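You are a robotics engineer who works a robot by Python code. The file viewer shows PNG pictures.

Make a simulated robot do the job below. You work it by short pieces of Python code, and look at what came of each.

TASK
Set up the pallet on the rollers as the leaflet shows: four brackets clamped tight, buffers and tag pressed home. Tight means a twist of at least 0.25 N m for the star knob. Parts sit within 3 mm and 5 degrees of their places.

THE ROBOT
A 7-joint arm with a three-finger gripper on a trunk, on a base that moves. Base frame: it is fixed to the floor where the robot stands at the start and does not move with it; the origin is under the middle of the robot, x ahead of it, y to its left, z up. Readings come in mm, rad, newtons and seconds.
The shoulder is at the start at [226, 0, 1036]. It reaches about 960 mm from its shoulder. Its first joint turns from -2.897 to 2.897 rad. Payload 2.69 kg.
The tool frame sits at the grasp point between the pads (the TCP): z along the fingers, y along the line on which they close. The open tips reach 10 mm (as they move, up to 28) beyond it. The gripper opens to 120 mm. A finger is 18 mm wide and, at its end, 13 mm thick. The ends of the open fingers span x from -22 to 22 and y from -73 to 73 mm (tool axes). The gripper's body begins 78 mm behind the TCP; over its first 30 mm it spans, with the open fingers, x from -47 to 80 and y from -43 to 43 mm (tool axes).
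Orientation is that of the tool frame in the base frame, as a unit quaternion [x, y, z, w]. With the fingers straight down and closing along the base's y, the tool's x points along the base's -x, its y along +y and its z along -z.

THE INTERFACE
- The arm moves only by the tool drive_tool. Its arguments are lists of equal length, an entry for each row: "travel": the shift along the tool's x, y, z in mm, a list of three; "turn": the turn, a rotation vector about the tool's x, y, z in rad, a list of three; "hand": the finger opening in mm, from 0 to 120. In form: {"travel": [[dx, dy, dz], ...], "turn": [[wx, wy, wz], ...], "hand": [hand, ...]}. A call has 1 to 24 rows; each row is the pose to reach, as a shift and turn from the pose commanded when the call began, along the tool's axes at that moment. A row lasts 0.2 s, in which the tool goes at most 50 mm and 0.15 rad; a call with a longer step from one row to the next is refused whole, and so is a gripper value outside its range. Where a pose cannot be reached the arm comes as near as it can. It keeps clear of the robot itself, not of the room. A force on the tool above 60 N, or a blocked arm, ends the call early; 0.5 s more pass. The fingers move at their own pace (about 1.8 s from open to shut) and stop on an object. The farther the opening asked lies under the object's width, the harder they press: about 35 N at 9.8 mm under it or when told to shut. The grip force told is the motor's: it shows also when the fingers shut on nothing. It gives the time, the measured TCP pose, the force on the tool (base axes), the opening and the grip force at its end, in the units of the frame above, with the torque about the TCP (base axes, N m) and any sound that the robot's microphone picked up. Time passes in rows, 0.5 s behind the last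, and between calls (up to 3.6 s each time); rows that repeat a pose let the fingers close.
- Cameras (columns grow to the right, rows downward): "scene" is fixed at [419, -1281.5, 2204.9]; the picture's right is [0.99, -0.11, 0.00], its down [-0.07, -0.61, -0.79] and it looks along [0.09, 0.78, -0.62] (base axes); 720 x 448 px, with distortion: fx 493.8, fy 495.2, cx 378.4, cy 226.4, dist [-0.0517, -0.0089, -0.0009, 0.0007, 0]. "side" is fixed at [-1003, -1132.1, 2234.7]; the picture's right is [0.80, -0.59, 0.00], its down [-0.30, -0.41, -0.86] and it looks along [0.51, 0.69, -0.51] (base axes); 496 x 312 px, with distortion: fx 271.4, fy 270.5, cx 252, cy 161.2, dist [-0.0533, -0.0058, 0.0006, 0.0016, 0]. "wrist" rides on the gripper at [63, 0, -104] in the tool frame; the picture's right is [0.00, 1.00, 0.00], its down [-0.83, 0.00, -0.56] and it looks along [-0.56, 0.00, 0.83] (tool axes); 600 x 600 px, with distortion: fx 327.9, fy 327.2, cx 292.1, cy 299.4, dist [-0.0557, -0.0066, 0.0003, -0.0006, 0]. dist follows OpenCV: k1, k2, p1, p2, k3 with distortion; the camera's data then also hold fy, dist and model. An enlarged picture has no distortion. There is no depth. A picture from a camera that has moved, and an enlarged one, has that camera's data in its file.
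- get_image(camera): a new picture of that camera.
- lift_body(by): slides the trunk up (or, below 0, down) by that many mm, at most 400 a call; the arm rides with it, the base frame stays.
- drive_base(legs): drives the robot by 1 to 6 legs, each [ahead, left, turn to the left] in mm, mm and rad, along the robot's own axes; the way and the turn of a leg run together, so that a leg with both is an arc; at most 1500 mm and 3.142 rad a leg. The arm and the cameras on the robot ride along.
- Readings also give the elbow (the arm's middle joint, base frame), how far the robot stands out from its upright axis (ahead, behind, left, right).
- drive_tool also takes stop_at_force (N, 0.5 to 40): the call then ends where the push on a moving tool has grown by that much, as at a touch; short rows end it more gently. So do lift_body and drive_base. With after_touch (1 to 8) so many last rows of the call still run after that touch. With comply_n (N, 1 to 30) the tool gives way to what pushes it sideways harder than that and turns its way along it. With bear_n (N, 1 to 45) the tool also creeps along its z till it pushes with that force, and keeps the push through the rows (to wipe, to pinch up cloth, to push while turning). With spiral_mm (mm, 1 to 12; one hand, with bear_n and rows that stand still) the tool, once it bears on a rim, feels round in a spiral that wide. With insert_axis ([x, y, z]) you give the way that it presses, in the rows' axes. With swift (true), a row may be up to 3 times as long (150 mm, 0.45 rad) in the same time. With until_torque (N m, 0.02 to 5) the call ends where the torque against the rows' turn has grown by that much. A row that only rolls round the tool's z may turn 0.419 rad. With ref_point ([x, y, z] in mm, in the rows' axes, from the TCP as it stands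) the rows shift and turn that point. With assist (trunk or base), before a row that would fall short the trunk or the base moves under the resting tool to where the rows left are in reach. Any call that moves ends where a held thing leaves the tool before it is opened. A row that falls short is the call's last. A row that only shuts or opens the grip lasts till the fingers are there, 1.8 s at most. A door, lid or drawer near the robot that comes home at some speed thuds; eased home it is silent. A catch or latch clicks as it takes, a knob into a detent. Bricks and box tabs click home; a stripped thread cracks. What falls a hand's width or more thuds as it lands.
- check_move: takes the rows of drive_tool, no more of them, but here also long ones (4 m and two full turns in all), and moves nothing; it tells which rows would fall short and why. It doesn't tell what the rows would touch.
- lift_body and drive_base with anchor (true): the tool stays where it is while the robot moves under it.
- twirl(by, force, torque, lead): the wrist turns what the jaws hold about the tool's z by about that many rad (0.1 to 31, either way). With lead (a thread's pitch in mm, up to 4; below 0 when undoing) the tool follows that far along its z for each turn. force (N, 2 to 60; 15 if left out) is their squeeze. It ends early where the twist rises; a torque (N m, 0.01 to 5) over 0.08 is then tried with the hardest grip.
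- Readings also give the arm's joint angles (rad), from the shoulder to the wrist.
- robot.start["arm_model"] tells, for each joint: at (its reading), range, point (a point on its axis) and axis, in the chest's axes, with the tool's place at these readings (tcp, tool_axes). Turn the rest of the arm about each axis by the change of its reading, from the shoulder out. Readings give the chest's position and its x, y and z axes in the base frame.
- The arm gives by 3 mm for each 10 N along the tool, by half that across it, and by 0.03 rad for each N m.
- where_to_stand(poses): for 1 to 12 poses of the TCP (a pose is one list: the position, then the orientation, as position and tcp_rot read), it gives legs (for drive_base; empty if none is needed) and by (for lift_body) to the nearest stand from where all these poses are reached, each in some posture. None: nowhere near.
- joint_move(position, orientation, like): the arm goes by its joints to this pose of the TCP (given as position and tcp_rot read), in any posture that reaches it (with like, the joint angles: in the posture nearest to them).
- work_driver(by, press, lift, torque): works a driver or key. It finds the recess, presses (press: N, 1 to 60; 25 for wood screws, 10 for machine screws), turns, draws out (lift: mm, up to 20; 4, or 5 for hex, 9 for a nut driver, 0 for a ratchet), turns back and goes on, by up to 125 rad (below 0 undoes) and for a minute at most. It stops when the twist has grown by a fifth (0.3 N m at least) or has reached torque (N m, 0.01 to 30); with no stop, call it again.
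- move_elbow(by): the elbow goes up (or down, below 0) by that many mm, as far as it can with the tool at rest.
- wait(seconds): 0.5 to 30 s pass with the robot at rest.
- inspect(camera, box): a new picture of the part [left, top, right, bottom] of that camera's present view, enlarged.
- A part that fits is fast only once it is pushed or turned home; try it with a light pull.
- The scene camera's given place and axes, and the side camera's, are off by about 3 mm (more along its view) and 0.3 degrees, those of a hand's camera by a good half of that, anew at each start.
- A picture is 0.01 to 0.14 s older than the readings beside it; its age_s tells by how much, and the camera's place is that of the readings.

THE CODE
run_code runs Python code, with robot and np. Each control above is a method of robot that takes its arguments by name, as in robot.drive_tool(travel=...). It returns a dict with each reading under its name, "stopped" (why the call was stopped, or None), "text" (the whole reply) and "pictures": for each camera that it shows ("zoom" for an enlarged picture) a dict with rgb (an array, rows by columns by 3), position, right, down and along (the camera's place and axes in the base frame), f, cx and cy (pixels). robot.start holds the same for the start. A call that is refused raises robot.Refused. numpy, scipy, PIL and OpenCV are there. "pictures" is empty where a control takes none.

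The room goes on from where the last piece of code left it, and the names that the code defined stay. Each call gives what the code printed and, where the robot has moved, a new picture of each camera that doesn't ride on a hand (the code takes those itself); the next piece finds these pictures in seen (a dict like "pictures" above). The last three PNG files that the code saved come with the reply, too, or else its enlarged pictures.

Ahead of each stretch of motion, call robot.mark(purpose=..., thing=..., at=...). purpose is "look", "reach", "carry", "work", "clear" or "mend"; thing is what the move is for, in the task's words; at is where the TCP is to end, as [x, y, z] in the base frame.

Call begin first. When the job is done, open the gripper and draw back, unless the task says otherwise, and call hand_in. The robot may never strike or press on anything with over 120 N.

Request:
begin()

```text
The code runs in /workdir/runs/start0.
clock: 0.0
position: [428.9, -379.4, 1106.7]
tcp_rot: [0.0, 1.0, 0.0, 0.0]
force: [-0.9, -0.4, -0.6]
torque: [-0.01, 0.01, 0.03]
width: 119.9
finger_force: 0.0
joint angles: [0.157, 1.922, 1.047, 1.7, 1.112, 2.005, 1.087]
elbow: [549.1, -80.7, 1177.1]
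trunk travel left (down, up): [-613.0, 0.0]
robot x, y, heading: [2.1, 2.0, -0.001]
stands out: [620.0, 306.0, 306.0, 462.0]
chest position: [127.0, 0.7, 1036.1]
chest axes: [[1.0, 0.0, 0.0], [0.0, 1.0, 0.0], [0.0, 0.0, 1.0]]
at 0 s; pictures: scene, side
```

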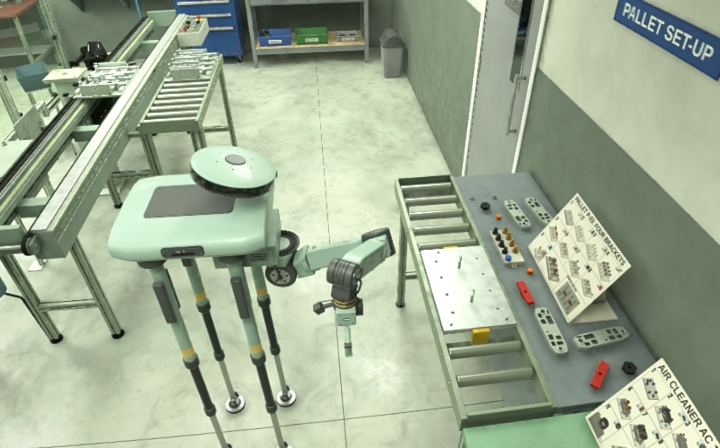

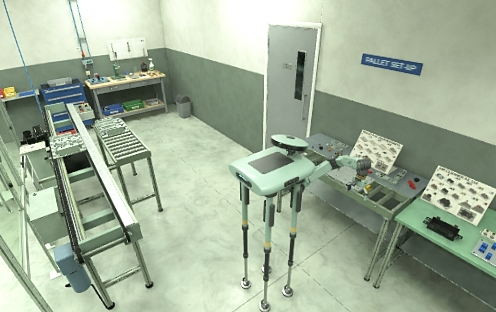

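```python
print(robot.start.keys())
print(robot.start['arm_model'])
from PIL import Image
def save(p,name):
    Image.fromarray(p['rgb']).save(name)
r=robot.inspect(camera='scene',box=[520,185,640,325]); z1=r['pictures']['zoom']; save(z1,'a.png'); print(z1['rgb'].shape, {k:v for k,v in z1.items() if k!='rgb'})
r=robot.inspect(camera='scene',box=[410,230,550,360]); z2=r['pictures']['zoom']; save(z2,'b.png')
r=robot.inspect(camera='scene',box=[460,180,580,310]); z3=r['pictures']['zoom']; save(z3,'c.png')
```

```text
dict_keys(['stopped', 'text', 'clock', 'position', 'tcp_rot', 'force', 'torque', 'width', 'finger_force', 'joint angles', 'elbow', 'trunk travel left (down, up)', 'robot x, y, heading', 'stands out', 'chest position', 'chest axes', 'pictures', 'arm_model'])
{'at': [0.15656, 1.92213, 1.04755, 1.69925, 1.1123, 2.00556, 1.08769], 'range': [[-2.86234, 2.86234], [-1.15192, 2.16421], [-2.56563, 2.56563], [0.03491, 2.56563], [-2.86234, 2.86234], [-2.00713, 2.00713], [-3.00197, 3.00197]], 'point': [[100.0, 0.0, 100.0], [100.0, 0.0, 0.0], [200.2, -15.8, 37.2], [423.1, -82.0, 140.5], [405.7, -183.4, 203.2], [302.5, -380.0, 306.3], [302.5, -380.0, 236.3]], 'axis': [[0.0, 0.0, -1.0], [-0.156, -0.9878, 0.0], [0.9274, -0.1464, 0.3442], [0.2165, -0.5401, -0.8133], [-0.4212, -0.8032, 0.4212], [0.8856, -0.4644, 0.0], [0.0, -0.0001, -1.0]], 'slides': [False, False, False, False, False, False, False], 'tcp': [302.5, -380.0, 70.9], 'tool_axes': [[-1.0, 0.0, 0.0], [0.0, 1.0, -0.0001], [0.0, -0.0001, -1.0]]}
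(450, 720, 3) {'position': array([  419. , -1281.5,  2204.9]), 'right': array([ 0.9939, -0.11  ,  0.    ]), 'down': array([-0.0678, -0.6125, -0.7875]), 'along': array([ 0.0867,  0.7828, -0.6163]), 'f': 1565.1, 'cx': -287.4, 'cy': 132.2, 'age_s': 0.035}
at 0 s; pictures: a.png, b.png, c.png
```

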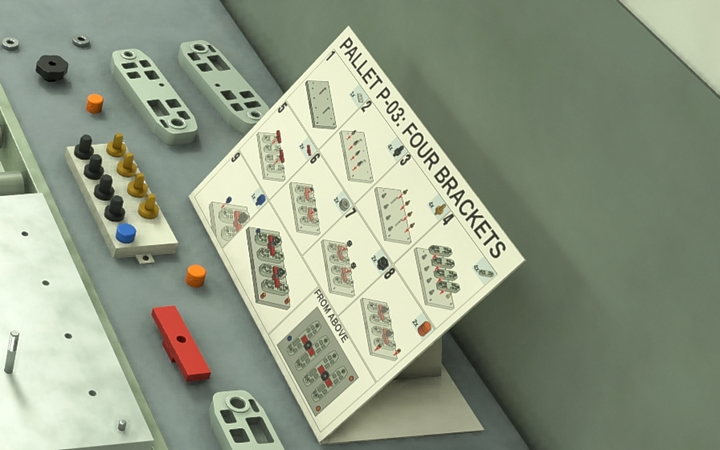

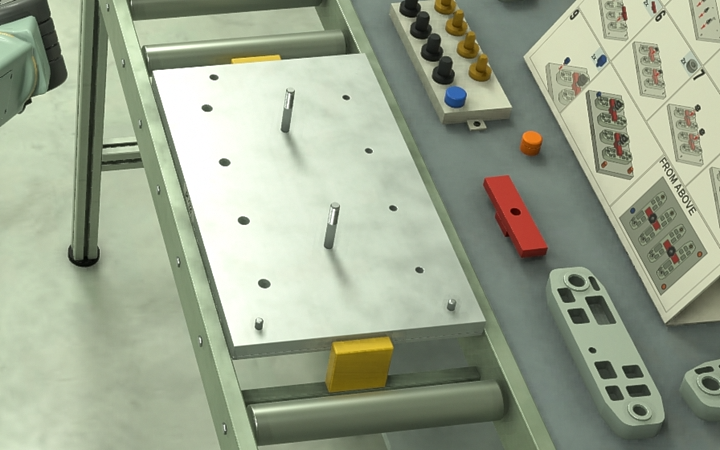

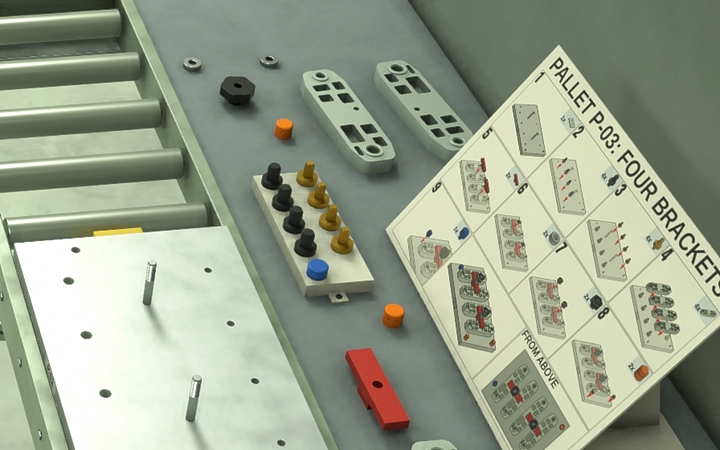

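```python
import cv2
def zoom(cam,box,name=None):
    r=robot.inspect(camera=cam,box=box); z=r['pictures']['zoom']
    if name: save(z,name)
    return z
za=zoom('scene',[525,185,640,257],'a.png')
zb=zoom('scene',[525,230,640,302],'b.png')
zc=zoom('scene',[525,265,640,337],'c.png')
print(za['rgb'].shape, za['f'])
```

```text
(450, 720, 3) 3003.9
at 0 s; pictures: a.png, b.png, c.png
```

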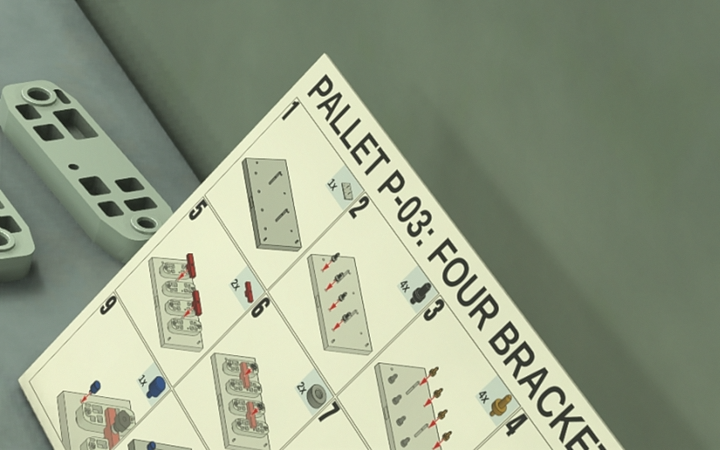

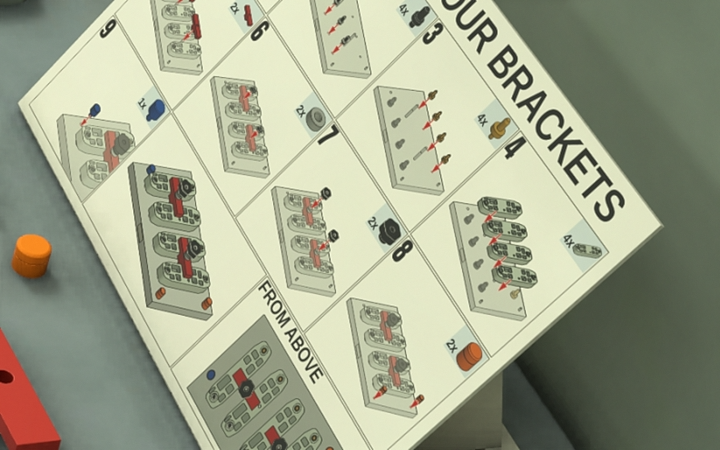

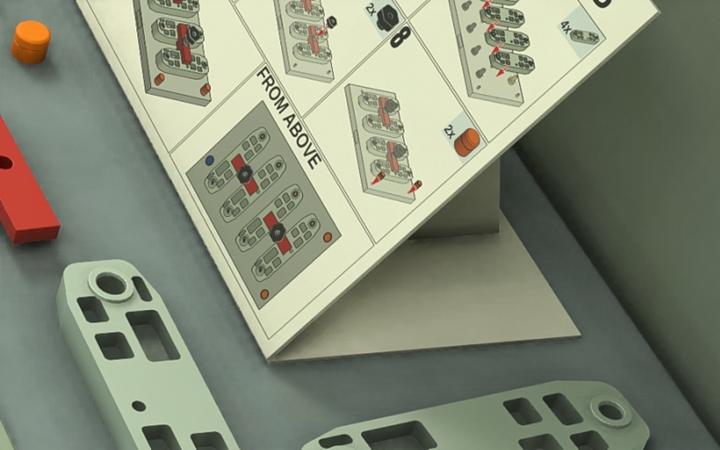

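```python
def ray(p,u,v):
    u=np.asarray(u,float); v=np.asarray(v,float)
    x=(u-p['cx'])/p['f']; y=(v-p['cy'])/p.get('fy',p['f'])
    if 'dist' in p and p['dist'] is not None and np.any(np.array(p['dist'])!=0):
        K=np.array([[p['f'],0,p['cx']],[0,p.get('fy',p['f']),p['cy']],[0,0,1]])
        q=cv2.undistortPoints(np.array([[[float(u),float(v)]]]),K,np.array(p['dist'],float))[0,0]
        x,y=q
    d=x*np.array(p['right'])+y*np.array(p['down'])+np.array(p['along'])
    return d/np.linalg.norm(d)
def proj(p,P):
    P=np.asarray(P,float); d=P-np.array(p['position'])
    x=d@np.array(p['right']); y=d@np.array(p['down']); z=d@np.array(p['along'])
    x=x/z; y=y/z
    if 'dist' in p and p['dist'] is not None:
        k1,k2,p1,p2,k3=p['dist']; r2=x*x+y*y
        c=1+k1*r2+k2*r2*r2+k3*r2**3
        x,y=x*c+2*p1*x*y+p2*(r2+2*x*x), y*c+p1*(r2+2*y*y)+2*p2*x*y
    return np.stack([p['cx']+p['f']*x,p['cy']+p.get('fy',p['f'])*y],-1)
def onz(p,u,v,z):
    d=ray(p,u,v); o=np.array(p['position']); return o+d*(z-o[2])/d[2]
def tri(obs):
    A=np.zeros((3,3)); b=np.zeros(3)
    for p,u,v in obs:
        d=ray(p,u,v); M=np.eye(3)-np.outer(d,d); A+=M; b+=M@np.array(p['position'])
    X=np.linalg.solve(A,b)
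    return X,[np.round(proj(p,X)-[u,v],1) for p,u,v in obs]
print({k:v for k,v in robot.start['pictures']['scene'].items() if k!='rgb'})
def mosaic(pics,Pts):
    # Pts HxWx3 world points
    out=np.zeros(Pts.shape[:2]+(3,)); wsum=np.zeros(Pts.shape[:2])
    for p in pics:
        uv=proj(p,Pts).astype(np.float32); h,w=p['rgb'].shape[:2]
        im=cv2.remap(p['rgb'],uv[...,0],uv[...,1],cv2.INTER_CUBIC).astype(float)
        wt=np.clip(np.minimum(np.minimum(uv[...,0]-1,w-2-uv[...,0]),np.minimum(uv[...,1]-1,h-2-uv[...,1])),0,30)
        out+=im*wt[...,None]; wsum+=wt
    return (out/np.maximum(wsum,1e-6)[...,None]).clip(0,255).astype(np.uint8)
# leaflet corners as rays
tl=ray(za,324,53); bl=ray(za,18,381); tr=ray(zb,662,225); br=ray(zc,268,361)
o=np.array(za['position'])
# parallelogram: a*tl + c*br = b*tr + d*bl
A=np.stack([br,-tr,-bl],1); s=np.linalg.solve(A,-tl); print(s)
TL=tl; BR=br*s[0]; TR=tr*s[1]; BL=bl*s[2]
print(np.linalg.norm(TR-TL),np.linalg.norm(BL-TL),(TR-TL)@(BL-TL))
W=1500; H=int(W*np.linalg.norm(BL-TL)/np.linalg.norm(TR-TL))
uu,vv=np.meshgrid(np.linspace(0,1,W),np.linspace(0,1,H))
Pts=o+1800*(TL+uu[...,None]*(TR-TL)+vv[...,None]*(BL-TL))
im=mosaic([za,zb,zc],Pts); Image.fromarray(im).save('a.png')
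```

```text
{'position': array([  419. , -1281.5,  2204.9]), 'right': array([ 0.9939, -0.11  ,  0.    ]), 'down': array([-0.0678, -0.6125, -0.7875]), 'along': array([ 0.0867,  0.7828, -0.6163]), 'f': 493.8, 'cx': 378.4, 'cy': 226.4, 'fy': 495.2, 'dist': array([-0.0517, -0.0089, -0.0009,  0.0007,  0.    ]), 'model': 'radial', 'age_s': 0.035}
[0.91278992 0.86400257 1.04249634]
0.20421930304030794 0.1456049705526471 -5.681577367230599e-05
at 0 s; pictures: a.png
```

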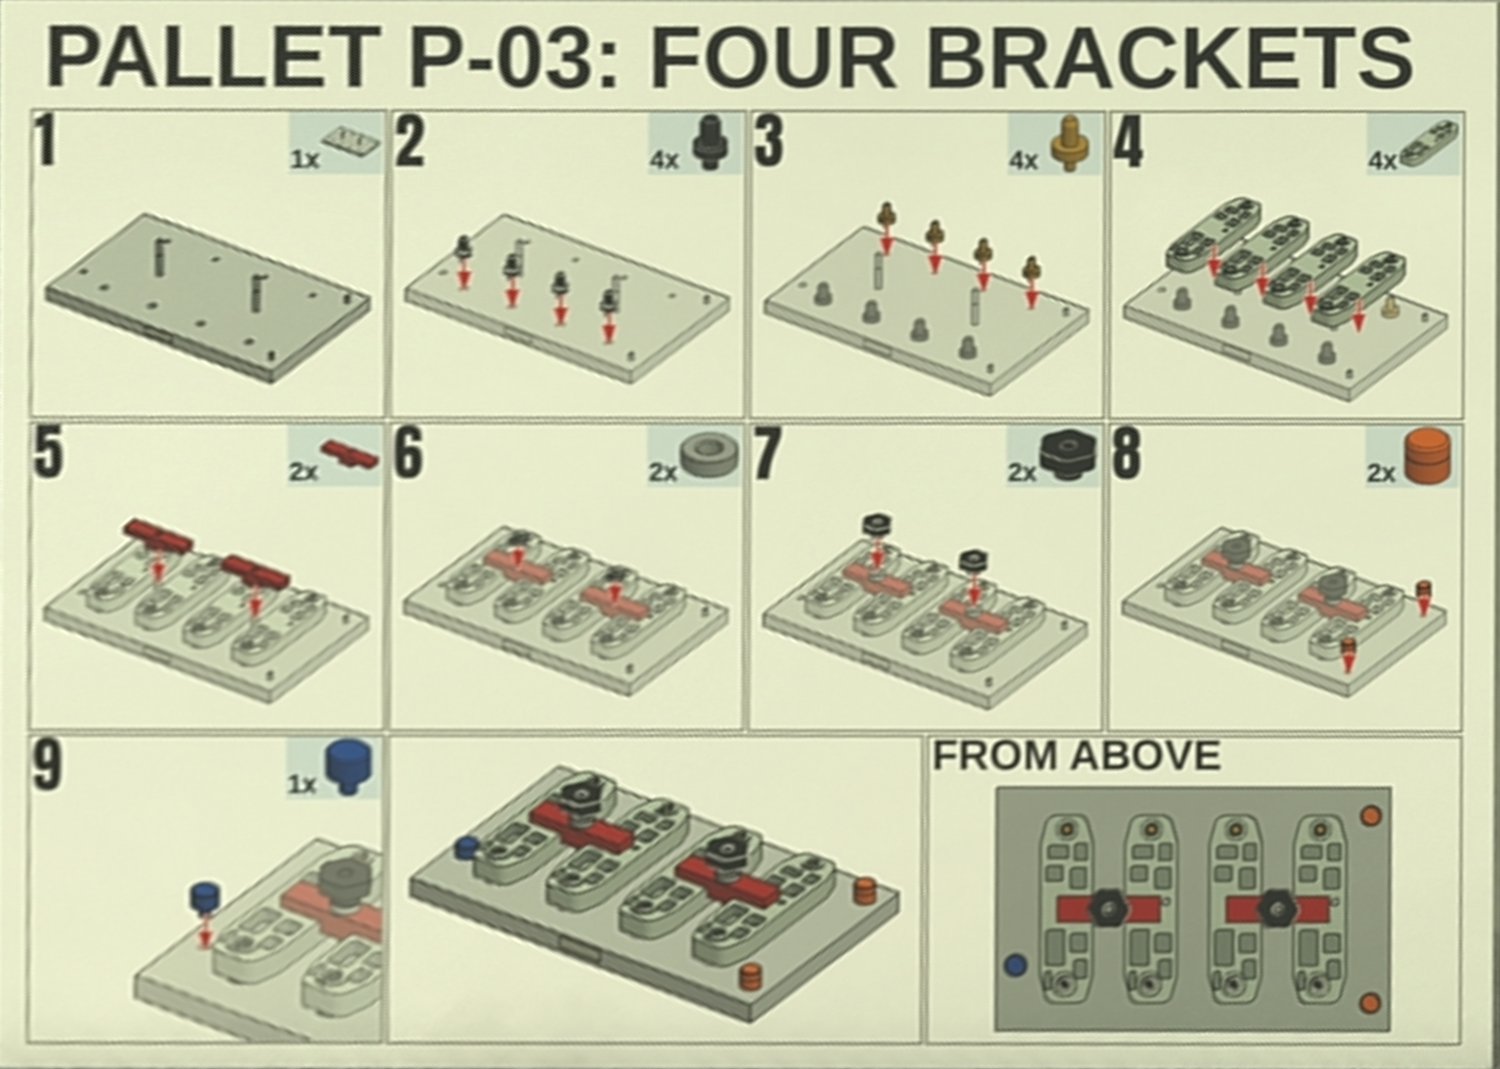

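```python
S={}
S['a']=zoom('scene',[450,175,570,250],'a.png')
S['b']=zoom('scene',[530,295,650,370],'b.png')
S['c']=zoom('scene',[545,335,665,410],'c.png')
```

```text
at 0 s; pictures: a.png, b.png, c.png
```

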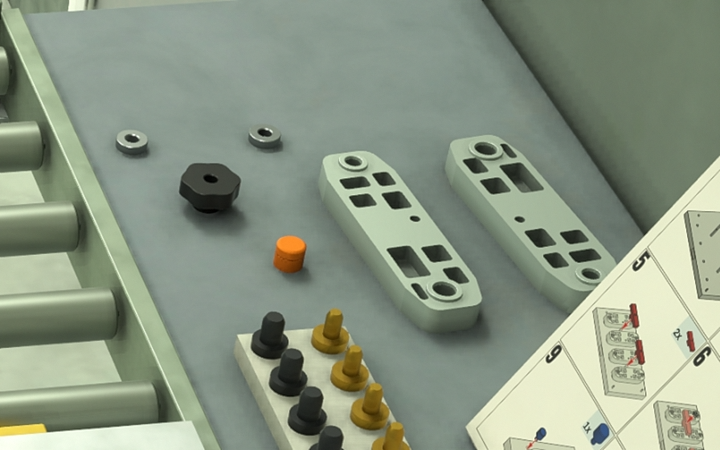

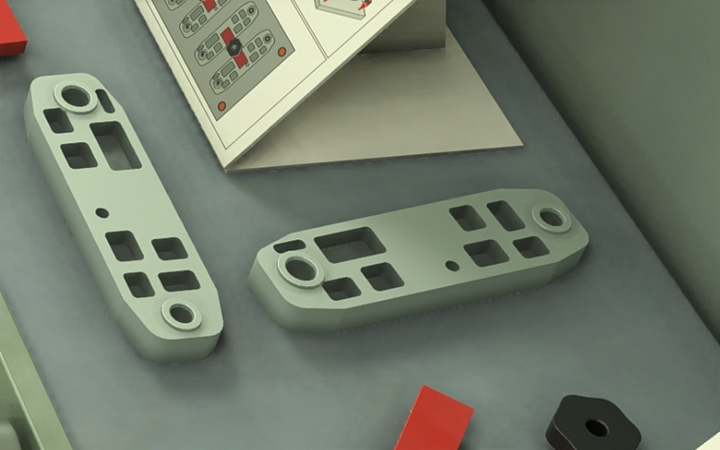

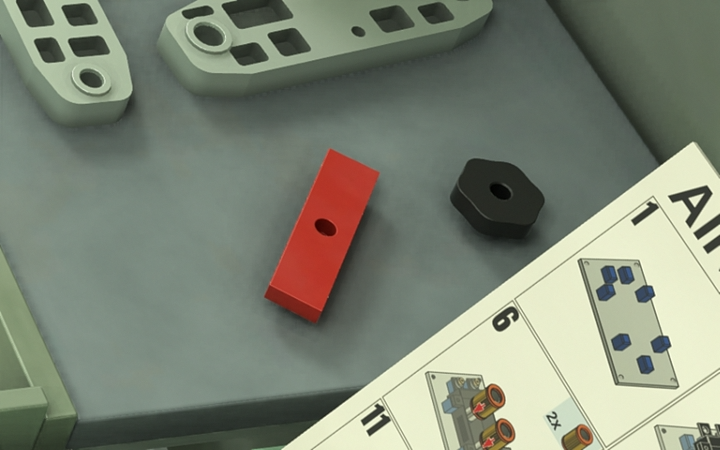

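```python
S['d']=zoom('scene',[405,235,525,310],'a.png')
S['e']=zoom('scene',[415,280,535,355],'b.png')
S['f']=zoom('scene',[465,215,585,290],'c.png')
```

```text
at 0 s; pictures: a.png, b.png, c.png
```

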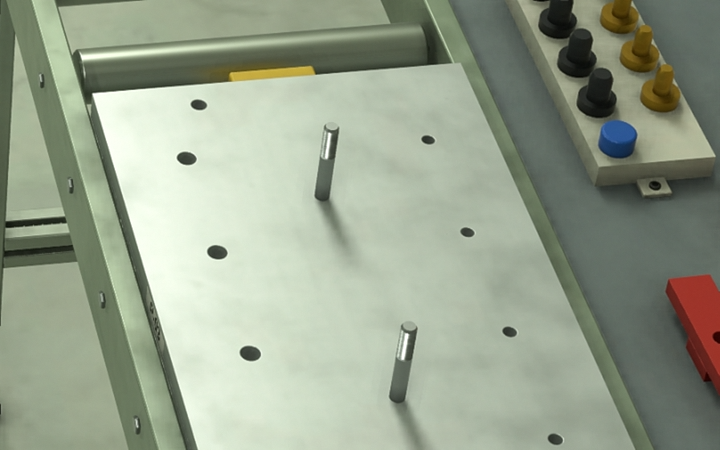

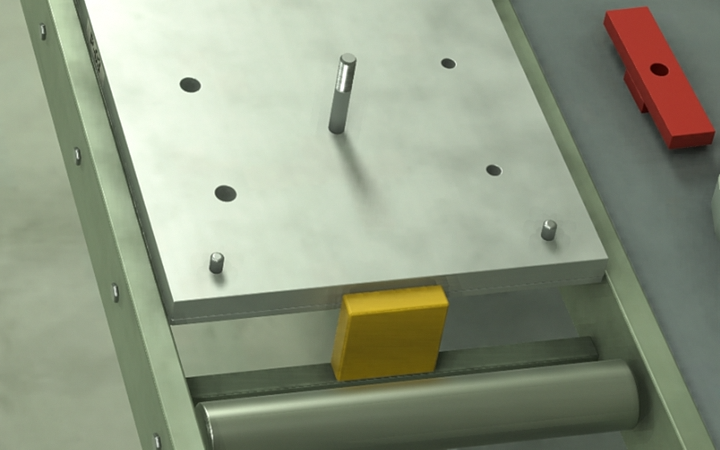

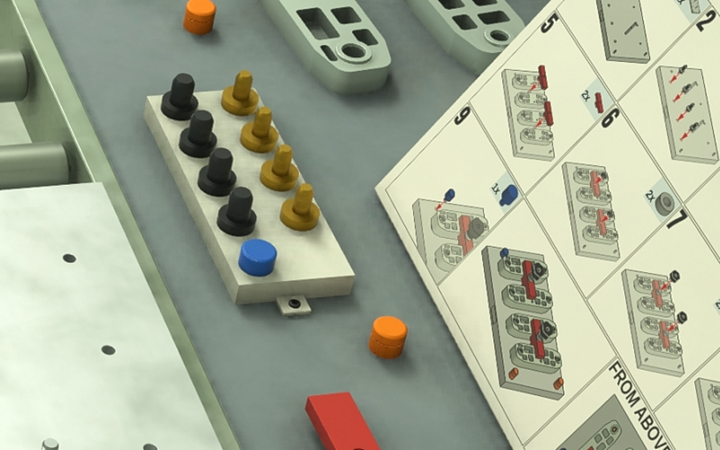

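```python
S['g']=zoom('side',[335,150,425,207],'a.png')
S['h']=zoom('side',[295,125,385,182],'b.png')
w0=robot.get_image(camera='wrist')['pictures']['wrist']; save(w0,'c.png')
print({k:v for k,v in w0.items() if k!='rgb'})
```

```text
{'position': array([ 364.9, -381.2, 1210.6]), 'right': array([-4.1e-03,  1.0e+00,  5.0e-04]), 'down': array([0.8314, 0.0031, 0.5557]), 'along': array([ 0.5557,  0.0027, -0.8315]), 'f': 327.9, 'cx': 292.1, 'cy': 299.4, 'fy': 327.2, 'dist': array([-0.0557, -0.0066,  0.0003, -0.0006,  0.    ]), 'model': 'radial', 'age_s': 0.043}
at 0 s; pictures: a.png, b.png, c.png
```

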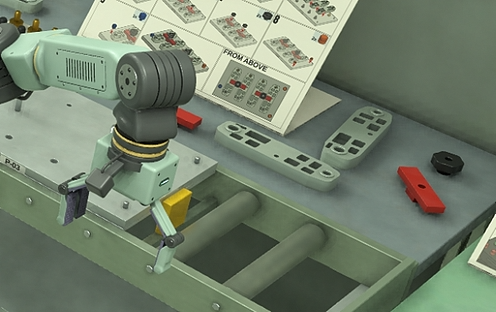

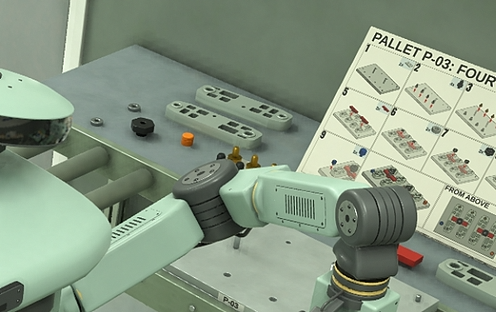

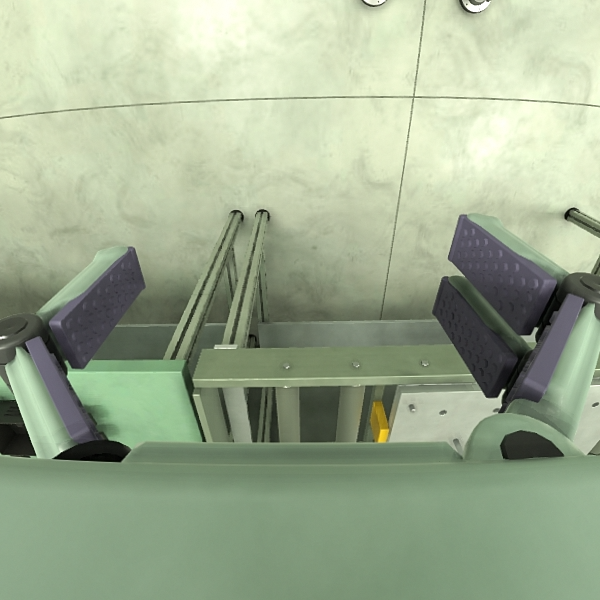

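```python
np.set_printoptions(precision=2,suppress=True,linewidth=160)
for n,obs in dict(w1=[(S['a'],131,138),(S['h'],97,121)],w2=[(S['a'],264,133),(S['h'],134,107)],k1=[(S['a'],210,178),(S['h'],142,122)],
   k2=[(S['c'],500,191),(S['g'],447,159)],bar2=[(S['c'],324,227),(S['g'],423,186)],buf1=[(S['a'],290,245),(S['h'],187,135)],
   b3big=[(S['b'],75,96),(S['g'],233,127)],b3small=[(S['b'],181,314),(S['g'],325,173)],b4big=[(S['b'],300,269),(S['g'],339,149)],b4small=[(S['b'],551,217),(S['g'],376,113)],
   pinN=[(S['e'],217,256),(S['g'],126,202),(w0,412,405)],pinF=[(S['e'],549,223),(S['g'],197,157)],
   leafBR=[(S['b'],226,170),(S['g'],284,135)],palc=[(S['e'],174,301),(w0,401,392)],hole4=[(S['e'],225,193),(w0,443,412)],
   ).items():
    print(n,*tri(obs))
```

```text
w1 [1068.66  571.01  872.36] [array([-0.1,  6.7]), array([-0.7, -2.5])]
w2 [1176.92  569.24  870.93] [array([-0.2,  5.9]), array([-0.6, -2.1])]
k1 [1107.43  489.97  890.18] [array([-0.1,  4.4]), array([-0.4, -1.6])]
k2 [1322.71 -432.    893.43] [array([0.3, 3.6]), array([-0.7, -1. ])]
bar2 [1213.59 -445.75  894.85] [array([0.6, 5.7]), array([-1.2, -1.7])]
buf1 [1146.82  408.95  883.15] [array([-0.1,  4. ]), array([-0.4, -1.4])]
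b3big [1129.42 -169.    893.08] [array([0.2, 4.1]), array([-0.7, -1.3])]
b3small [1129.78 -331.8   889.93] [array([0.3, 4.3]), array([-0.8, -1.3])]
b4big [1208.69 -311.26  893.63] [array([0.3, 4.1]), array([-0.7, -1.3])]
b4small [1374.37 -288.13  889.43] [array([0.3, 4.5]), array([-0.8, -1.3])]
pinN [ 793.04 -187.76  888.05] [array([-0.8, 14.8]), array([-4.5,  1.6]), array([2.1, 7.2])]
pinF [ 990.24 -188.19  900.07] [array([0.2, 6. ]), array([-1. , -1.9])]
leafBR [1208.8  -219.98  873.08] [array([0.2, 4.7]), array([-0.8, -1.5])]
palc [ 764.13 -206.15  877.28] [array([-1.4, 10.9]), array([3.4, 2.7])]
hole4 [ 813.78 -126.26  876.77] [array([0.2, 8.5]), array([2.9, 1.8])]
at 0 s; pictures: none, as the robot has not moved
```

```python
def ortho(pics,z,x0,x1,y0,y1,s=1.0,grid=50):
    # picture: up = +x, right = -y
    xs=np.arange(x1,x0,-1/s); ys=np.arange(y1,y0,-1/s)
    Y,X=np.meshgrid(ys,xs); P=np.stack([X,Y,np.full_like(X,z)],-1)
    im=mosaic(pics,P).copy()
    if grid:
        for x in np.arange(np.ceil(x0/grid)*grid,x1,grid):
            r=int(round((x1-x)*s)); cv2.line(im,(0,r),(12,r),(255,0,0),1); cv2.putText(im,str(int(x)),(14,r+4),0,0.4,(255,0,0),1)
            for y in np.arange(np.ceil(y0/grid)*grid,y1,grid):
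                c=int(round((y1-y)*s)); cv2.drawMarker(im,(c,r),(255,0,0),0,5,1)
        for y in np.arange(np.ceil(y0/grid)*grid,y1,grid):
            c=int(round((y1-y)*s)); cv2.putText(im,str(int(y)),(c-12,12),0,0.4,(255,0,0),1)
    return im
im=ortho([S[k] for k in 'abcdef']+[za,zb,zc],885,720,1450,-560,680,1.25); Image.fromarray(im).save('a.png')
```

```text
at 0 s; pictures: a.png
```

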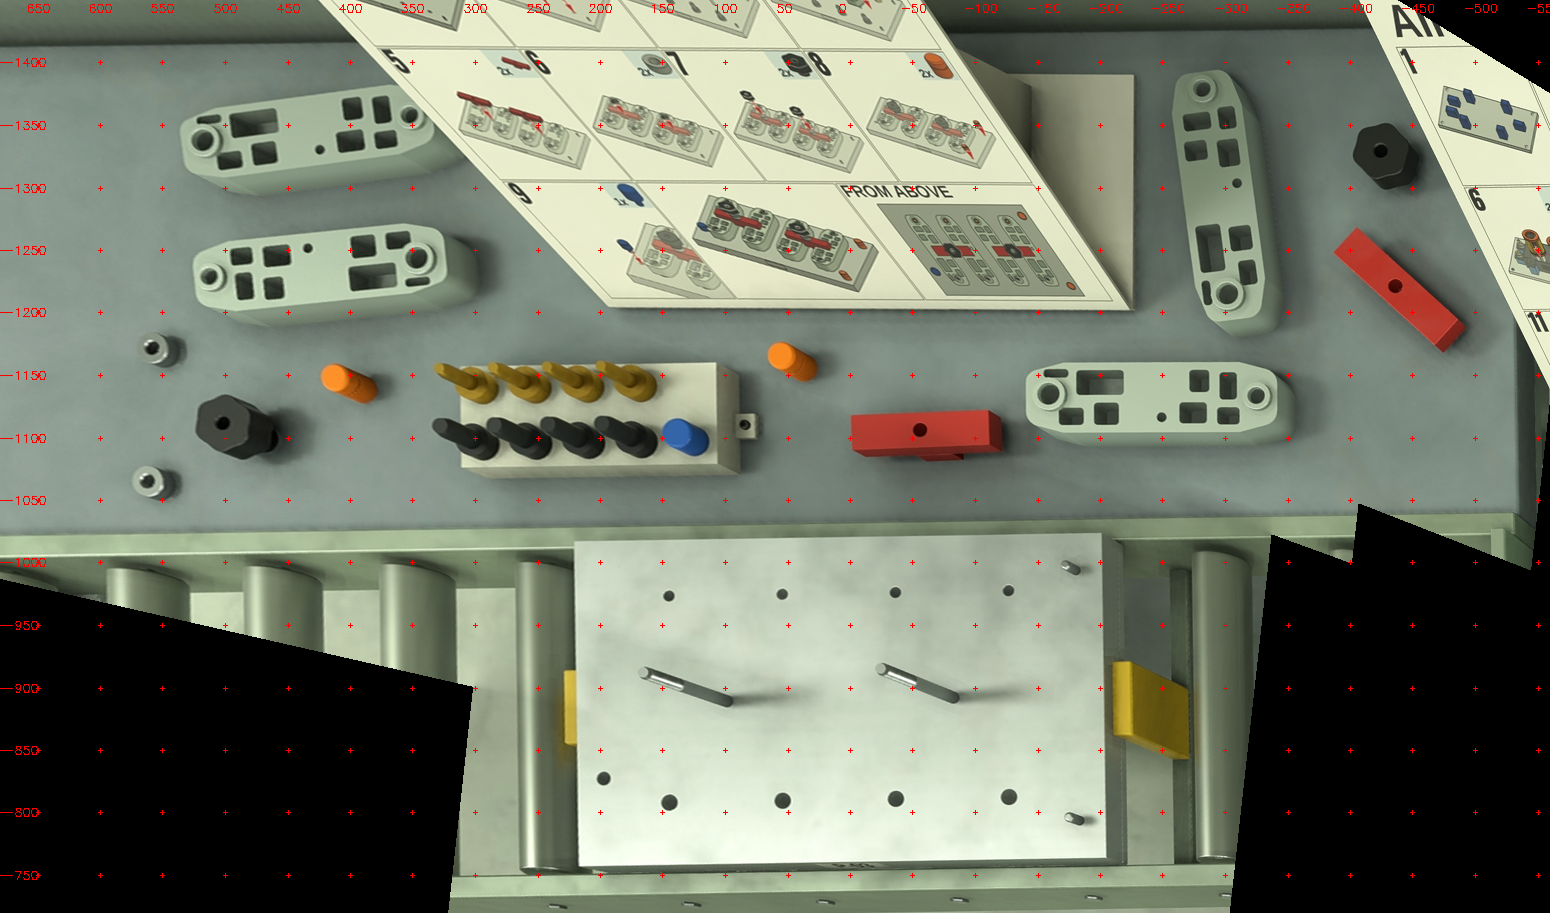

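```python
R1=zoom('scene',[90,130,570,430],'a.png')
R2=zoom('side',[170,110,490,312],'b.png')
R3=zoom('scene',[290,240,410,370],'c.png')
sc=robot.start['pictures']['scene']; sd=robot.start['pictures']['side']
print(onz(sc,234,404,20),onz(sc,286,398,20))
for uv in [(245,284),(265,306),(287,291),(266,271)]: print(onz(sd,*uv,20))
print(onz(w0,374,-3,20),onz(w0,476,3,20))
print('bench legs',onz(w0,237,213,10),onz(w0,263,213,10),onz(w0,570,212,10),onz(sc,400,305,10))
for P in [(1350,430,890),(1322,-432,890),(1230,430,890),(810,10,900),(1060,560,880)]:
    r=robot.where_to_stand(poses=[list(P)+[0,1,0,0]]); print(P,r['text'])
```

```text
[-143.91  153.39   20.  ] [113.12 162.08  20.  ]
[-148.23  134.14   20.  ]
[-134.2  -139.11   20.  ]
[ 111.2 -145.8   20. ]
[ 93.95 129.88  20.  ]
[ 132.99 -150.32   20.  ] [128.4  149.29  20.  ]
bench legs [ 776.41 -586.02   10.  ] [ 776.39 -488.17   10.  ] [749.42 712.03  10.  ] [772.56 733.05  10.  ]
(1350, 430, 890) legs: [[600.0, 225.0, 0.0]]
by: 0.0
(1322, -432, 890) legs: [[600.0, -150.0, 0.0]]
by: 0.0
(1230, 430, 890) legs: [[450.0, 300.0, 0.0]]
by: 0.0
(810, 10, 900) legs: [[75.0, 0.0, 0.0]]
by: 0.0
(1060, 560, 880) legs: [[375.0, 225.0, 0.0]]
by: 0.0
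at 0 s; pictures: scene, side, a.png, b.png, c.png
```

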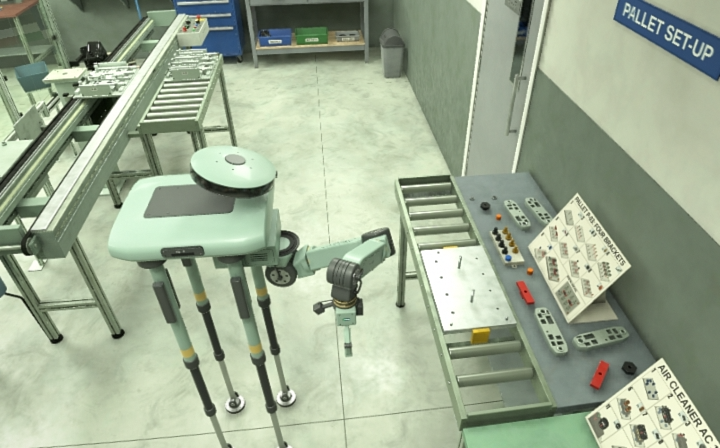

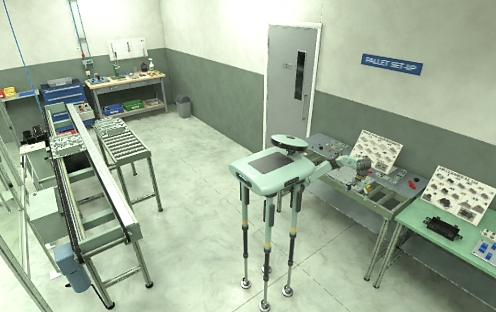

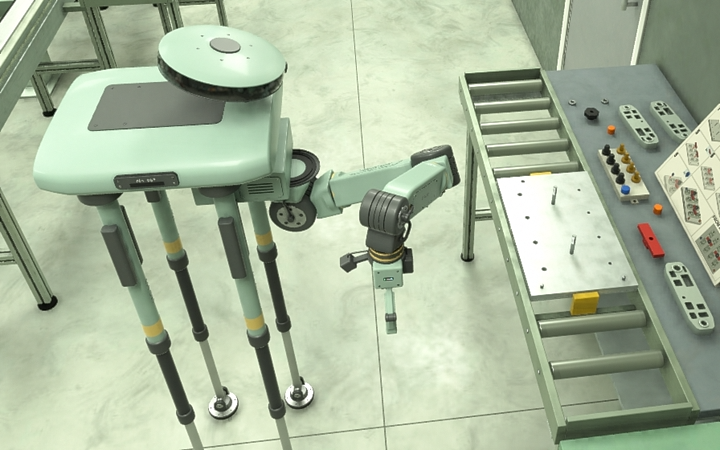

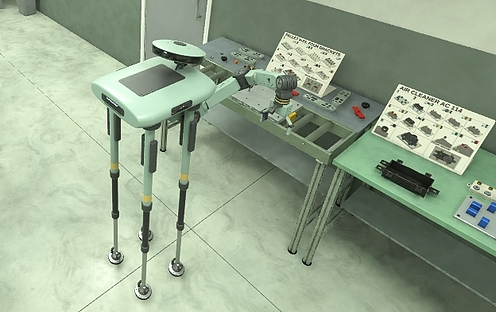

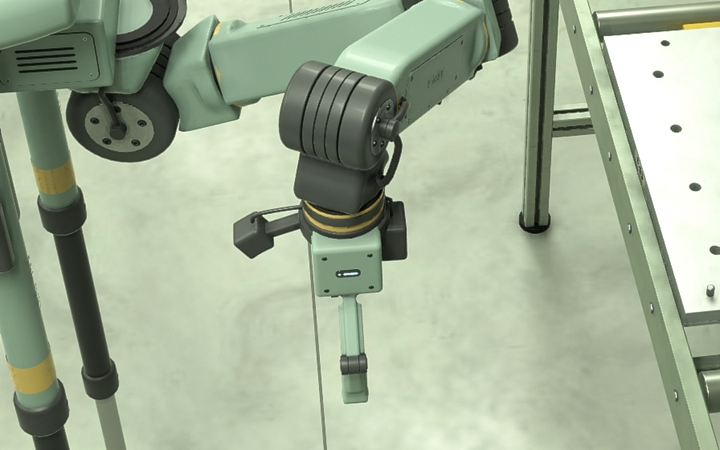

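```python
from scipy.spatial.transform import Rotation as Rot, Slerp
from scipy.optimize import least_squares
last=robot.start
print({k:v for k,v in last.items() if k not in('pictures','arm_model','text')})
R0=Rot.from_quat([0,1,0,0])
def Ryaw(deg): return Rot.from_euler('z',deg,degrees=True)*R0
def pose(r=None):
    r=r or last
    return np.array(r['position'],float),Rot.from_quat(r['tcp_rot'])
def rel(P,R,r=None):
    p0,r0=pose(r)
    return r0.inv().apply(np.array(P,float)-p0).tolist(),(r0.inv()*R).as_rotvec().tolist()
def chk(poses,shift=(0,0,0)):
    t=[];w=[]
    for P,yaw in poses:
        a,b=rel(np.array(P,float)-np.array(shift),Ryaw(yaw)); t.append(a); w.append(b)
    return robot.check_move(travel=t,turn=w,hand=[40]*len(t))
for sh in [(464,330,0),(400,250,0),(340,150,0)]:
    print(sh)
    for seq in [[((1100,300,1000),0),((1100,300,930),0),((1100,300,1000),0),((810,145,1000),0),((810,145,925),0),((810,145,1000),0),((1140,300,1000),0),((1140,300,930),0),((975,-128,1000),0),((975,-128,925),0),((810,-128,925),0),((828,197,915),0)],
                [((1240,430,1000),0),((1240,430,900),-90)],[((1240,430,1000),0),((1240,430,900),90)],[((1350,435,960),0),((1350,435,900),-83)],[((1350,435,960),0),((1350,435,900),97)]]:
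        print('  ',chk(seq,sh)['text'].replace('\n',' | '))
# finger pad geometry from the wrist picture
p0,r0=pose()
def toolray(p,u,v,r):
    p0,r0=pose(r); return r0.inv().apply(np.array(p['position'])-p0), r0.inv().apply(ray(p,u,v))
for uv,yy in [((131,247),-60),((145,285),-60),((48,322),-60),((78,368),-60),((461,215),60),((448,258),60),((558,282),60),((532,335),60),((443,277),60),((433,312),60),((520,358),60),((497,397),60)]:
    o,d=toolray(w0,*uv,last); print(uv,o+d*(yy-o[1])/d[1])
```

```text
{'stopped': None, 'clock': 0.0, 'position': [428.9, -379.4, 1106.7], 'tcp_rot': [0.0, 1.0, 0.0, 0.0], 'force': [-0.9, -0.4, -0.6], 'torque': [-0.01, 0.01, 0.03], 'width': 119.9, 'finger_force': 0.0, 'joint angles': [0.157, 1.922, 1.047, 1.7, 1.112, 2.005, 1.087], 'elbow': [549.1, -80.7, 1177.1], 'trunk travel left (down, up)': [-613.0, 0.0], 'robot x, y, heading': [2.1, 2.0, -0.001], 'stands out': [620.0, 306.0, 306.0, 462.0], 'chest position': [127.0, 0.7, 1036.1], 'chest axes': [[1.0, 0.0, 0.0], [0.0, 1.0, 0.0], [0.0, 0.0, 1.0]]}
(464, 330, 0)
   would fall short: row 5, 12 (row 5: joint 4 at its end (1 is at the shoulder); short by 34.0 mm and 0.0 rad; the last pose is in reach with the trunk moved by -100.0 mm; with assist the robot looks for a place from which the rows are in reach)
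   would fall short: row 2 (row 2: joint 6, 7 at its end (1 is at the shoulder); short by 70.0 mm and 1.1 rad; another posture of the arm reaches the last pose; with assist the robot looks for a place from which the rows are in reach)
   every row is in reach
   would fall short: row 2 (row 2: joint 7 at its end (1 is at the shoulder); short by 54.0 mm and 1.292 rad; another posture of the arm reaches the last pose; with assist the robot looks for a place from which the rows are in reach)
   every row is in reach
(400, 250, 0)
   would fall short: row 5, 6, 12 (row 5: joint 4 at its end (1 is at the shoulder); short by 47.0 mm and 0.0 rad; the last pose is in reach with the trunk moved by -100.0 mm; with assist the robot looks for a place from which the rows are in reach)
   would fall short: row 2 (row 2: joint 7 at its end (1 is at the shoulder); short by 93.0 mm and 1.484 rad; another posture of the arm reaches the last pose; with assist the robot looks for a place from which the rows are in reach)
   every row is in reach
   would fall short: row 1, 2 (row 1: joint 7 at its end (1 is at the shoulder); short by 77.0 mm and 0.0 rad; no clear posture reaches the last pose from here; it does with the base 100.0 mm ahead and 0.0 to the left; it does with the tool turned by [0.419, -0.314, 0.0] rad about the base axes; with assist the robot looks for a place from which the rows are in reach)
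   would fall short: row 1, 2 (row 1: joint 7 at its end (1 is at the shoulder); short by 77.0 mm and 0.0 rad; no clear posture reaches the last pose from here; it does with the base 100.0 mm ahead and 0.0 to the left; it does with the tool turned by [0.07, -0.524, 0.0] rad about the base axes; with assist the robot looks for a place from which the rows are in reach)
(340, 150, 0)
   every row is in reach
   would fall short: row 1, 2 (row 1: joint 7 at its end (1 is at the shoulder); short by 94.0 mm and 0.0 rad; no clear posture reaches the last pose from here; it does with the base 100.0 mm ahead and 0.0 to the left; it does with the tool turned by [0.367, -0.367, 0.0] rad about the base axes; with assist the robot looks for a place from which the rows are in reach)
   would fall short: row 1, 2 (row 1: joint 7 at its end (1 is at the shoulder); short by 94.0 mm and 0.0 rad; no clear posture reaches the last pose from here; it does with the base 100.0 mm ahead and 0.0 to the left; it does with the tool turned by [0.0, -0.524, 0.0] rad about the base axes; with assist the robot looks for a place from which the rows are in reach)
   would fall short: row 1, 2 (row 1: joint 7 at its end (1 is at the shoulder); short by 190.0 mm and 0.0 rad; no clear posture reaches the last pose from here; it does with the base 200.0 mm ahead and 0.0 to the left; with assist the robot looks for a place from which the rows are in reach)
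   would fall short: row 1, 2 (row 1: joint 7 at its end (1 is at the shoulder); short by 190.0 mm and 0.0 rad; no clear posture reaches the last pose from here; it does with the base 200.0 mm ahead and 0.0 to the left; with assist the robot looks for a place from which the rows are in reach)
(131, 247) [ 14.49 -60.     4.18]
(145, 285) [ -3.16 -60.     6.61]
(48, 322) [ 17.15 -60.   -43.86]
(78, 368) [ -0.24 -60.   -41.9 ]
(461, 215) [24.87 60.   10.5 ]
(448, 258) [ 7.07 60.   11.09]
(558, 282) [ 27.32  60.   -41.37]
(532, 335) [ 11.61  60.   -41.6 ]
(443, 277) [-1.36 60.   10.71]
(433, 312) [-18.8   60.    10.45]
(520, 358) [  3.57  60.   -41.63]
(497, 397) [-13.05  60.   -41.  ]
at 0 s; pictures: scene, side
```

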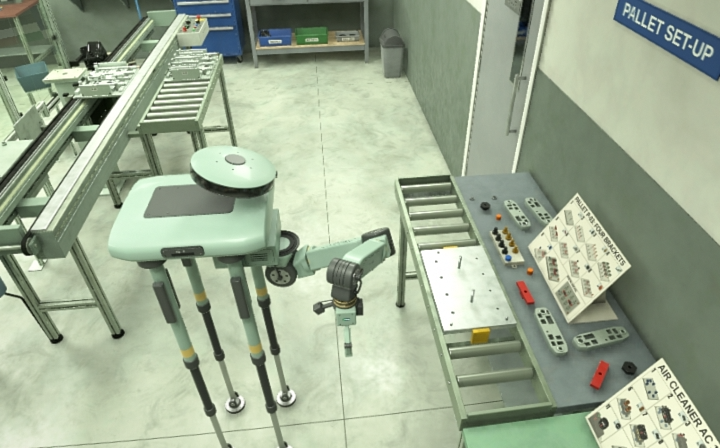

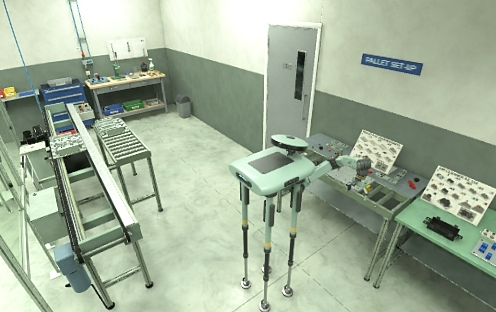

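```python
AM=robot.start['arm_model']
def fk(q,chest=np.zeros(3)):
    R=np.eye(3); t=np.zeros(3); pts=[]
    for i in range(7):
        a=np.array(AM['axis'][i]); a/=np.linalg.norm(a); p=np.array(AM['point'][i])
        pts.append(R@p+t+chest)
        Ri=Rot.from_rotvec(a*(q[i]-AM['at'][i])).as_matrix()
        t=t+R@(p-Ri@p); R=R@Ri
    return R@np.array(AM['tcp'])+t+chest, Rot.from_matrix(R@np.array(AM['tool_axes']).T), np.array(pts)
for j4 in [0.035,0.3,0.6,2.4,2.565]:
    q=list(AM['at']); q[3]=j4; pts=fk(q)[2]; print(j4,np.linalg.norm(pts[5]-pts[1]))
for sh in [(465,420,0),(465,450,0),(490,430,0)]:
    print(sh)
    pre=[((892,39,1100),0)]
    for seq in [[((1100,300,1000),0),((1100,300,930),0),((1100,300,1000),0),((810,145,1000),0),((810,145,925),0),((810,145,1000),0),((1140,300,1000),0),((1140,300,930),0),((975,-128,1000),0),((975,-128,925),0),((810,-128,925),0),((828,197,915),0)],
                [((1240,430,1000),90),((1240,430,900),90),((1240,430,1020),90),((892,145,1020),0),((892,145,920),0)],
                [((1350,435,1000),97),((1350,435,900),97),((1350,435,1000),97),((892,55,1020),180),((892,55,920),180)],
                [((1065,560,960),30),((1065,560,890),30),((892,97,1000),30),((1170,560,890),30),((892,-85,1000),30)],
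                [((1160,45,960),0),((1160,45,890),0),((995,-178,960),0),((995,-178,910),0),((1145,400,890),0),((795,-178,910),0)]]:
        print('  ',chk(pre+seq,sh)['text'].replace('\n',' | '))
```

```text
0.035 721.1301388358105
0.3 722.4706655181288
0.6 708.7112824942571
2.4 326.70318117793954
2.565 272.39950137615654
(465, 420, 0)
   every row is in reach
   every row is in reach
   every row is in reach
   every row is in reach
   every row is in reach
(465, 450, 0)
   every row is in reach
   every row is in reach
   every row is in reach
   every row is in reach
   every row is in reach
(490, 430, 0)
   every row is in reach
   every row is in reach
   every row is in reach
   every row is in reach
   every row is in reach
at 0 s; pictures: scene, side
```

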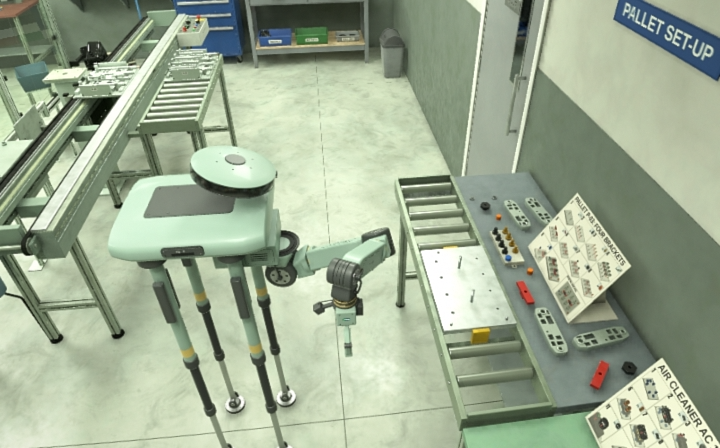

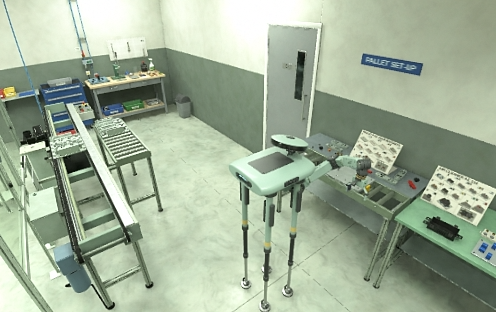

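```python
LOG=[]
def note(r):
    global last
    last=r; LOG.append({k:v for k,v in r.items() if k!='pictures'}); return r
def show(r=None):
    r=r or last
    p,R=pose(r); e=(R*R0.inv()).as_euler('zyx',degrees=True)
    print('t',r['clock'],'pos',p,'ypr',e,'F',r['force'],'T',r['torque'],'w',r['width'],'ff',r['finger_force'],'stop',r['stopped'],'q',r['joint angles'])
def wpic(name=None):
    r=robot.get_image(camera='wrist'); p=r['pictures']['wrist']; p['tcp']=pose(r if 'position' in r else last)
    if name: save(p,name)
    return p
def wzoom(box,name=None):
    r=robot.inspect(camera='wrist',box=[int(round(b)) for b in box]); p=r['pictures']['zoom']; p['tcp']=pose(r if 'position' in r else last)
    if name: save(p,name)
    return p
robot.mark(purpose='reach',thing='black pin',at=[892,50,1107])
r=note(robot.drive_base(legs=[[463,428,0]])); print(r['text'])
W1=wpic('a.png'); print({k:v for k,v in W1.items() if k!='rgb'})
print(robot.get_image(camera='wrist')['text'])
```

```text
clock: 4.1
position: [882.9, 35.6, 1107.0]
tcp_rot: [0.002, 1.0, 0.0, 0.0]
force: [0.5, -0.6, 0.0]
torque: [-0.02, 0.0, -0.02]
width: 119.9
finger_force: 0.1
joint angles: [0.157, 1.922, 1.047, 1.7, 1.112, 2.005, 1.087]
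elbow: [1005.6, 334.2, 1177.0]
trunk travel left (down, up): [-613.0, 0.0]
robot x, y, heading: [457.0, 416.5, 0.003]
stands out: [620.0, 306.0, 306.0, 462.0]
chest position: [581.5, 417.5, 1036.7]
chest axes: [[1.0, -0.0061, -0.0001], [0.0061, 1.0, -0.0001], [0.0001, 0.0001, 1.0]]
{'position': array([ 818.8,   36.4, 1210.8]), 'right': array([0., 1., 0.]), 'down': array([ 0.83, -0.  ,  0.56]), 'along': array([ 0.56,  0.  , -0.83]), 'f': 327.9, 'cx': 292.1, 'cy': 299.4, 'fy': 327.2, 'dist': array([-0.06, -0.01,  0.  , -0.  ,  0.  ]), 'model': 'radial', 'age_s': 0.048, 'tcp': (array([ 882.9,   35.6, 1107. ]), Rotation.from_matrix(array([[-1.,  0.,  0.],
                            [ 0.,  1.,  0.],
                            [ 0.,  0., -1.]])))}
taken
at 4 s; pictures: scene, side, a.png
```

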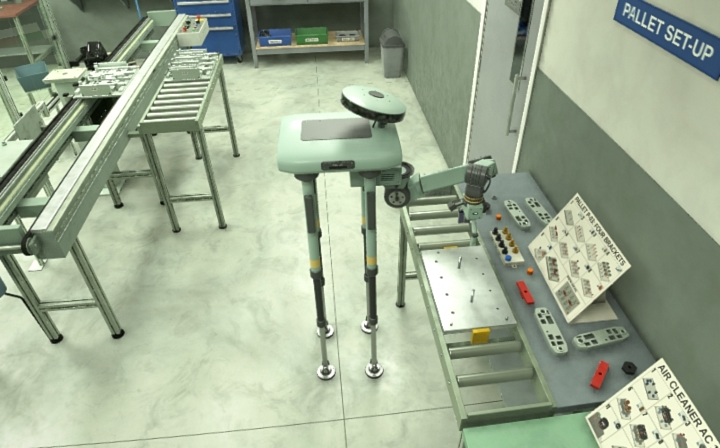

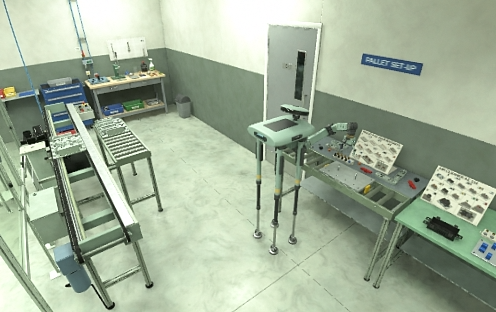

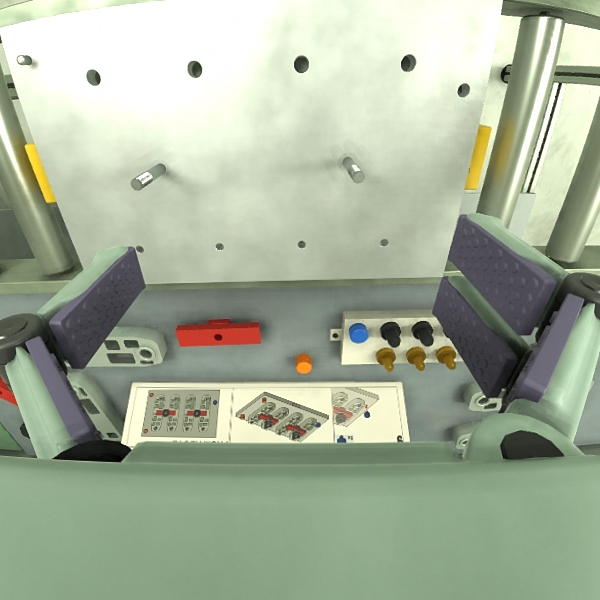

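```python
np.set_printoptions(precision=4,suppress=True,linewidth=160)
def cinfo(p): print(p['position'],p['right'],p['down'],p['along'],p['f'],p['cx'],p['cy'])
cinfo(w0);cinfo(W1)
W1b=wpic(); cinfo(W1b)
r=robot.get_image(camera='wrist'); print(r.keys())
Z1=wzoom([340,290,460,410],'a.png'); cinfo(Z1)
Z2=wzoom([380,30,480,130],'b.png'); cinfo(Z2)
Z3=wzoom([310,150,410,260],'c.png'); cinfo(Z3)
print(Z3['rgb'].shape)
```

```text
[ 364.9 -381.2 1210.6] [-0.0041  1.      0.0005] [0.8314 0.0031 0.5557] [ 0.5557  0.0027 -0.8315] 327.9 292.1 299.4
[ 818.8   36.4 1210.8] [0.001  1.     0.0008] [ 0.831  -0.0012  0.5562] [ 0.5562  0.0001 -0.831 ] 327.9 292.1 299.4
[ 818.8   36.4 1210.8] [0.001  1.     0.0008] [ 0.831  -0.0012  0.5562] [ 0.5562  0.0001 -0.831 ] 327.9 292.1 299.4
dict_keys(['stopped', 'text', 'taken', 'pictures'])
[ 818.8   36.4 1210.8] [0.001  1.     0.0008] [ 0.831  -0.0012  0.5562] [ 0.5562  0.0001 -0.831 ] 1585.5 -231.8 49.0
[ 818.8   36.4 1210.8] [0.001  1.     0.0008] [ 0.831  -0.0012  0.5562] [ 0.5562  0.0001 -0.831 ] 1654.4 -440.6 1475.1
[ 818.8   36.4 1210.8] [0.001  1.     0.0008] [ 0.831  -0.0012  0.5562] [ 0.5562  0.0001 -0.831 ] 1734.4 -66.1 809.0
(600, 600, 3)
at 4 s; pictures: a.png, b.png, c.png
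```

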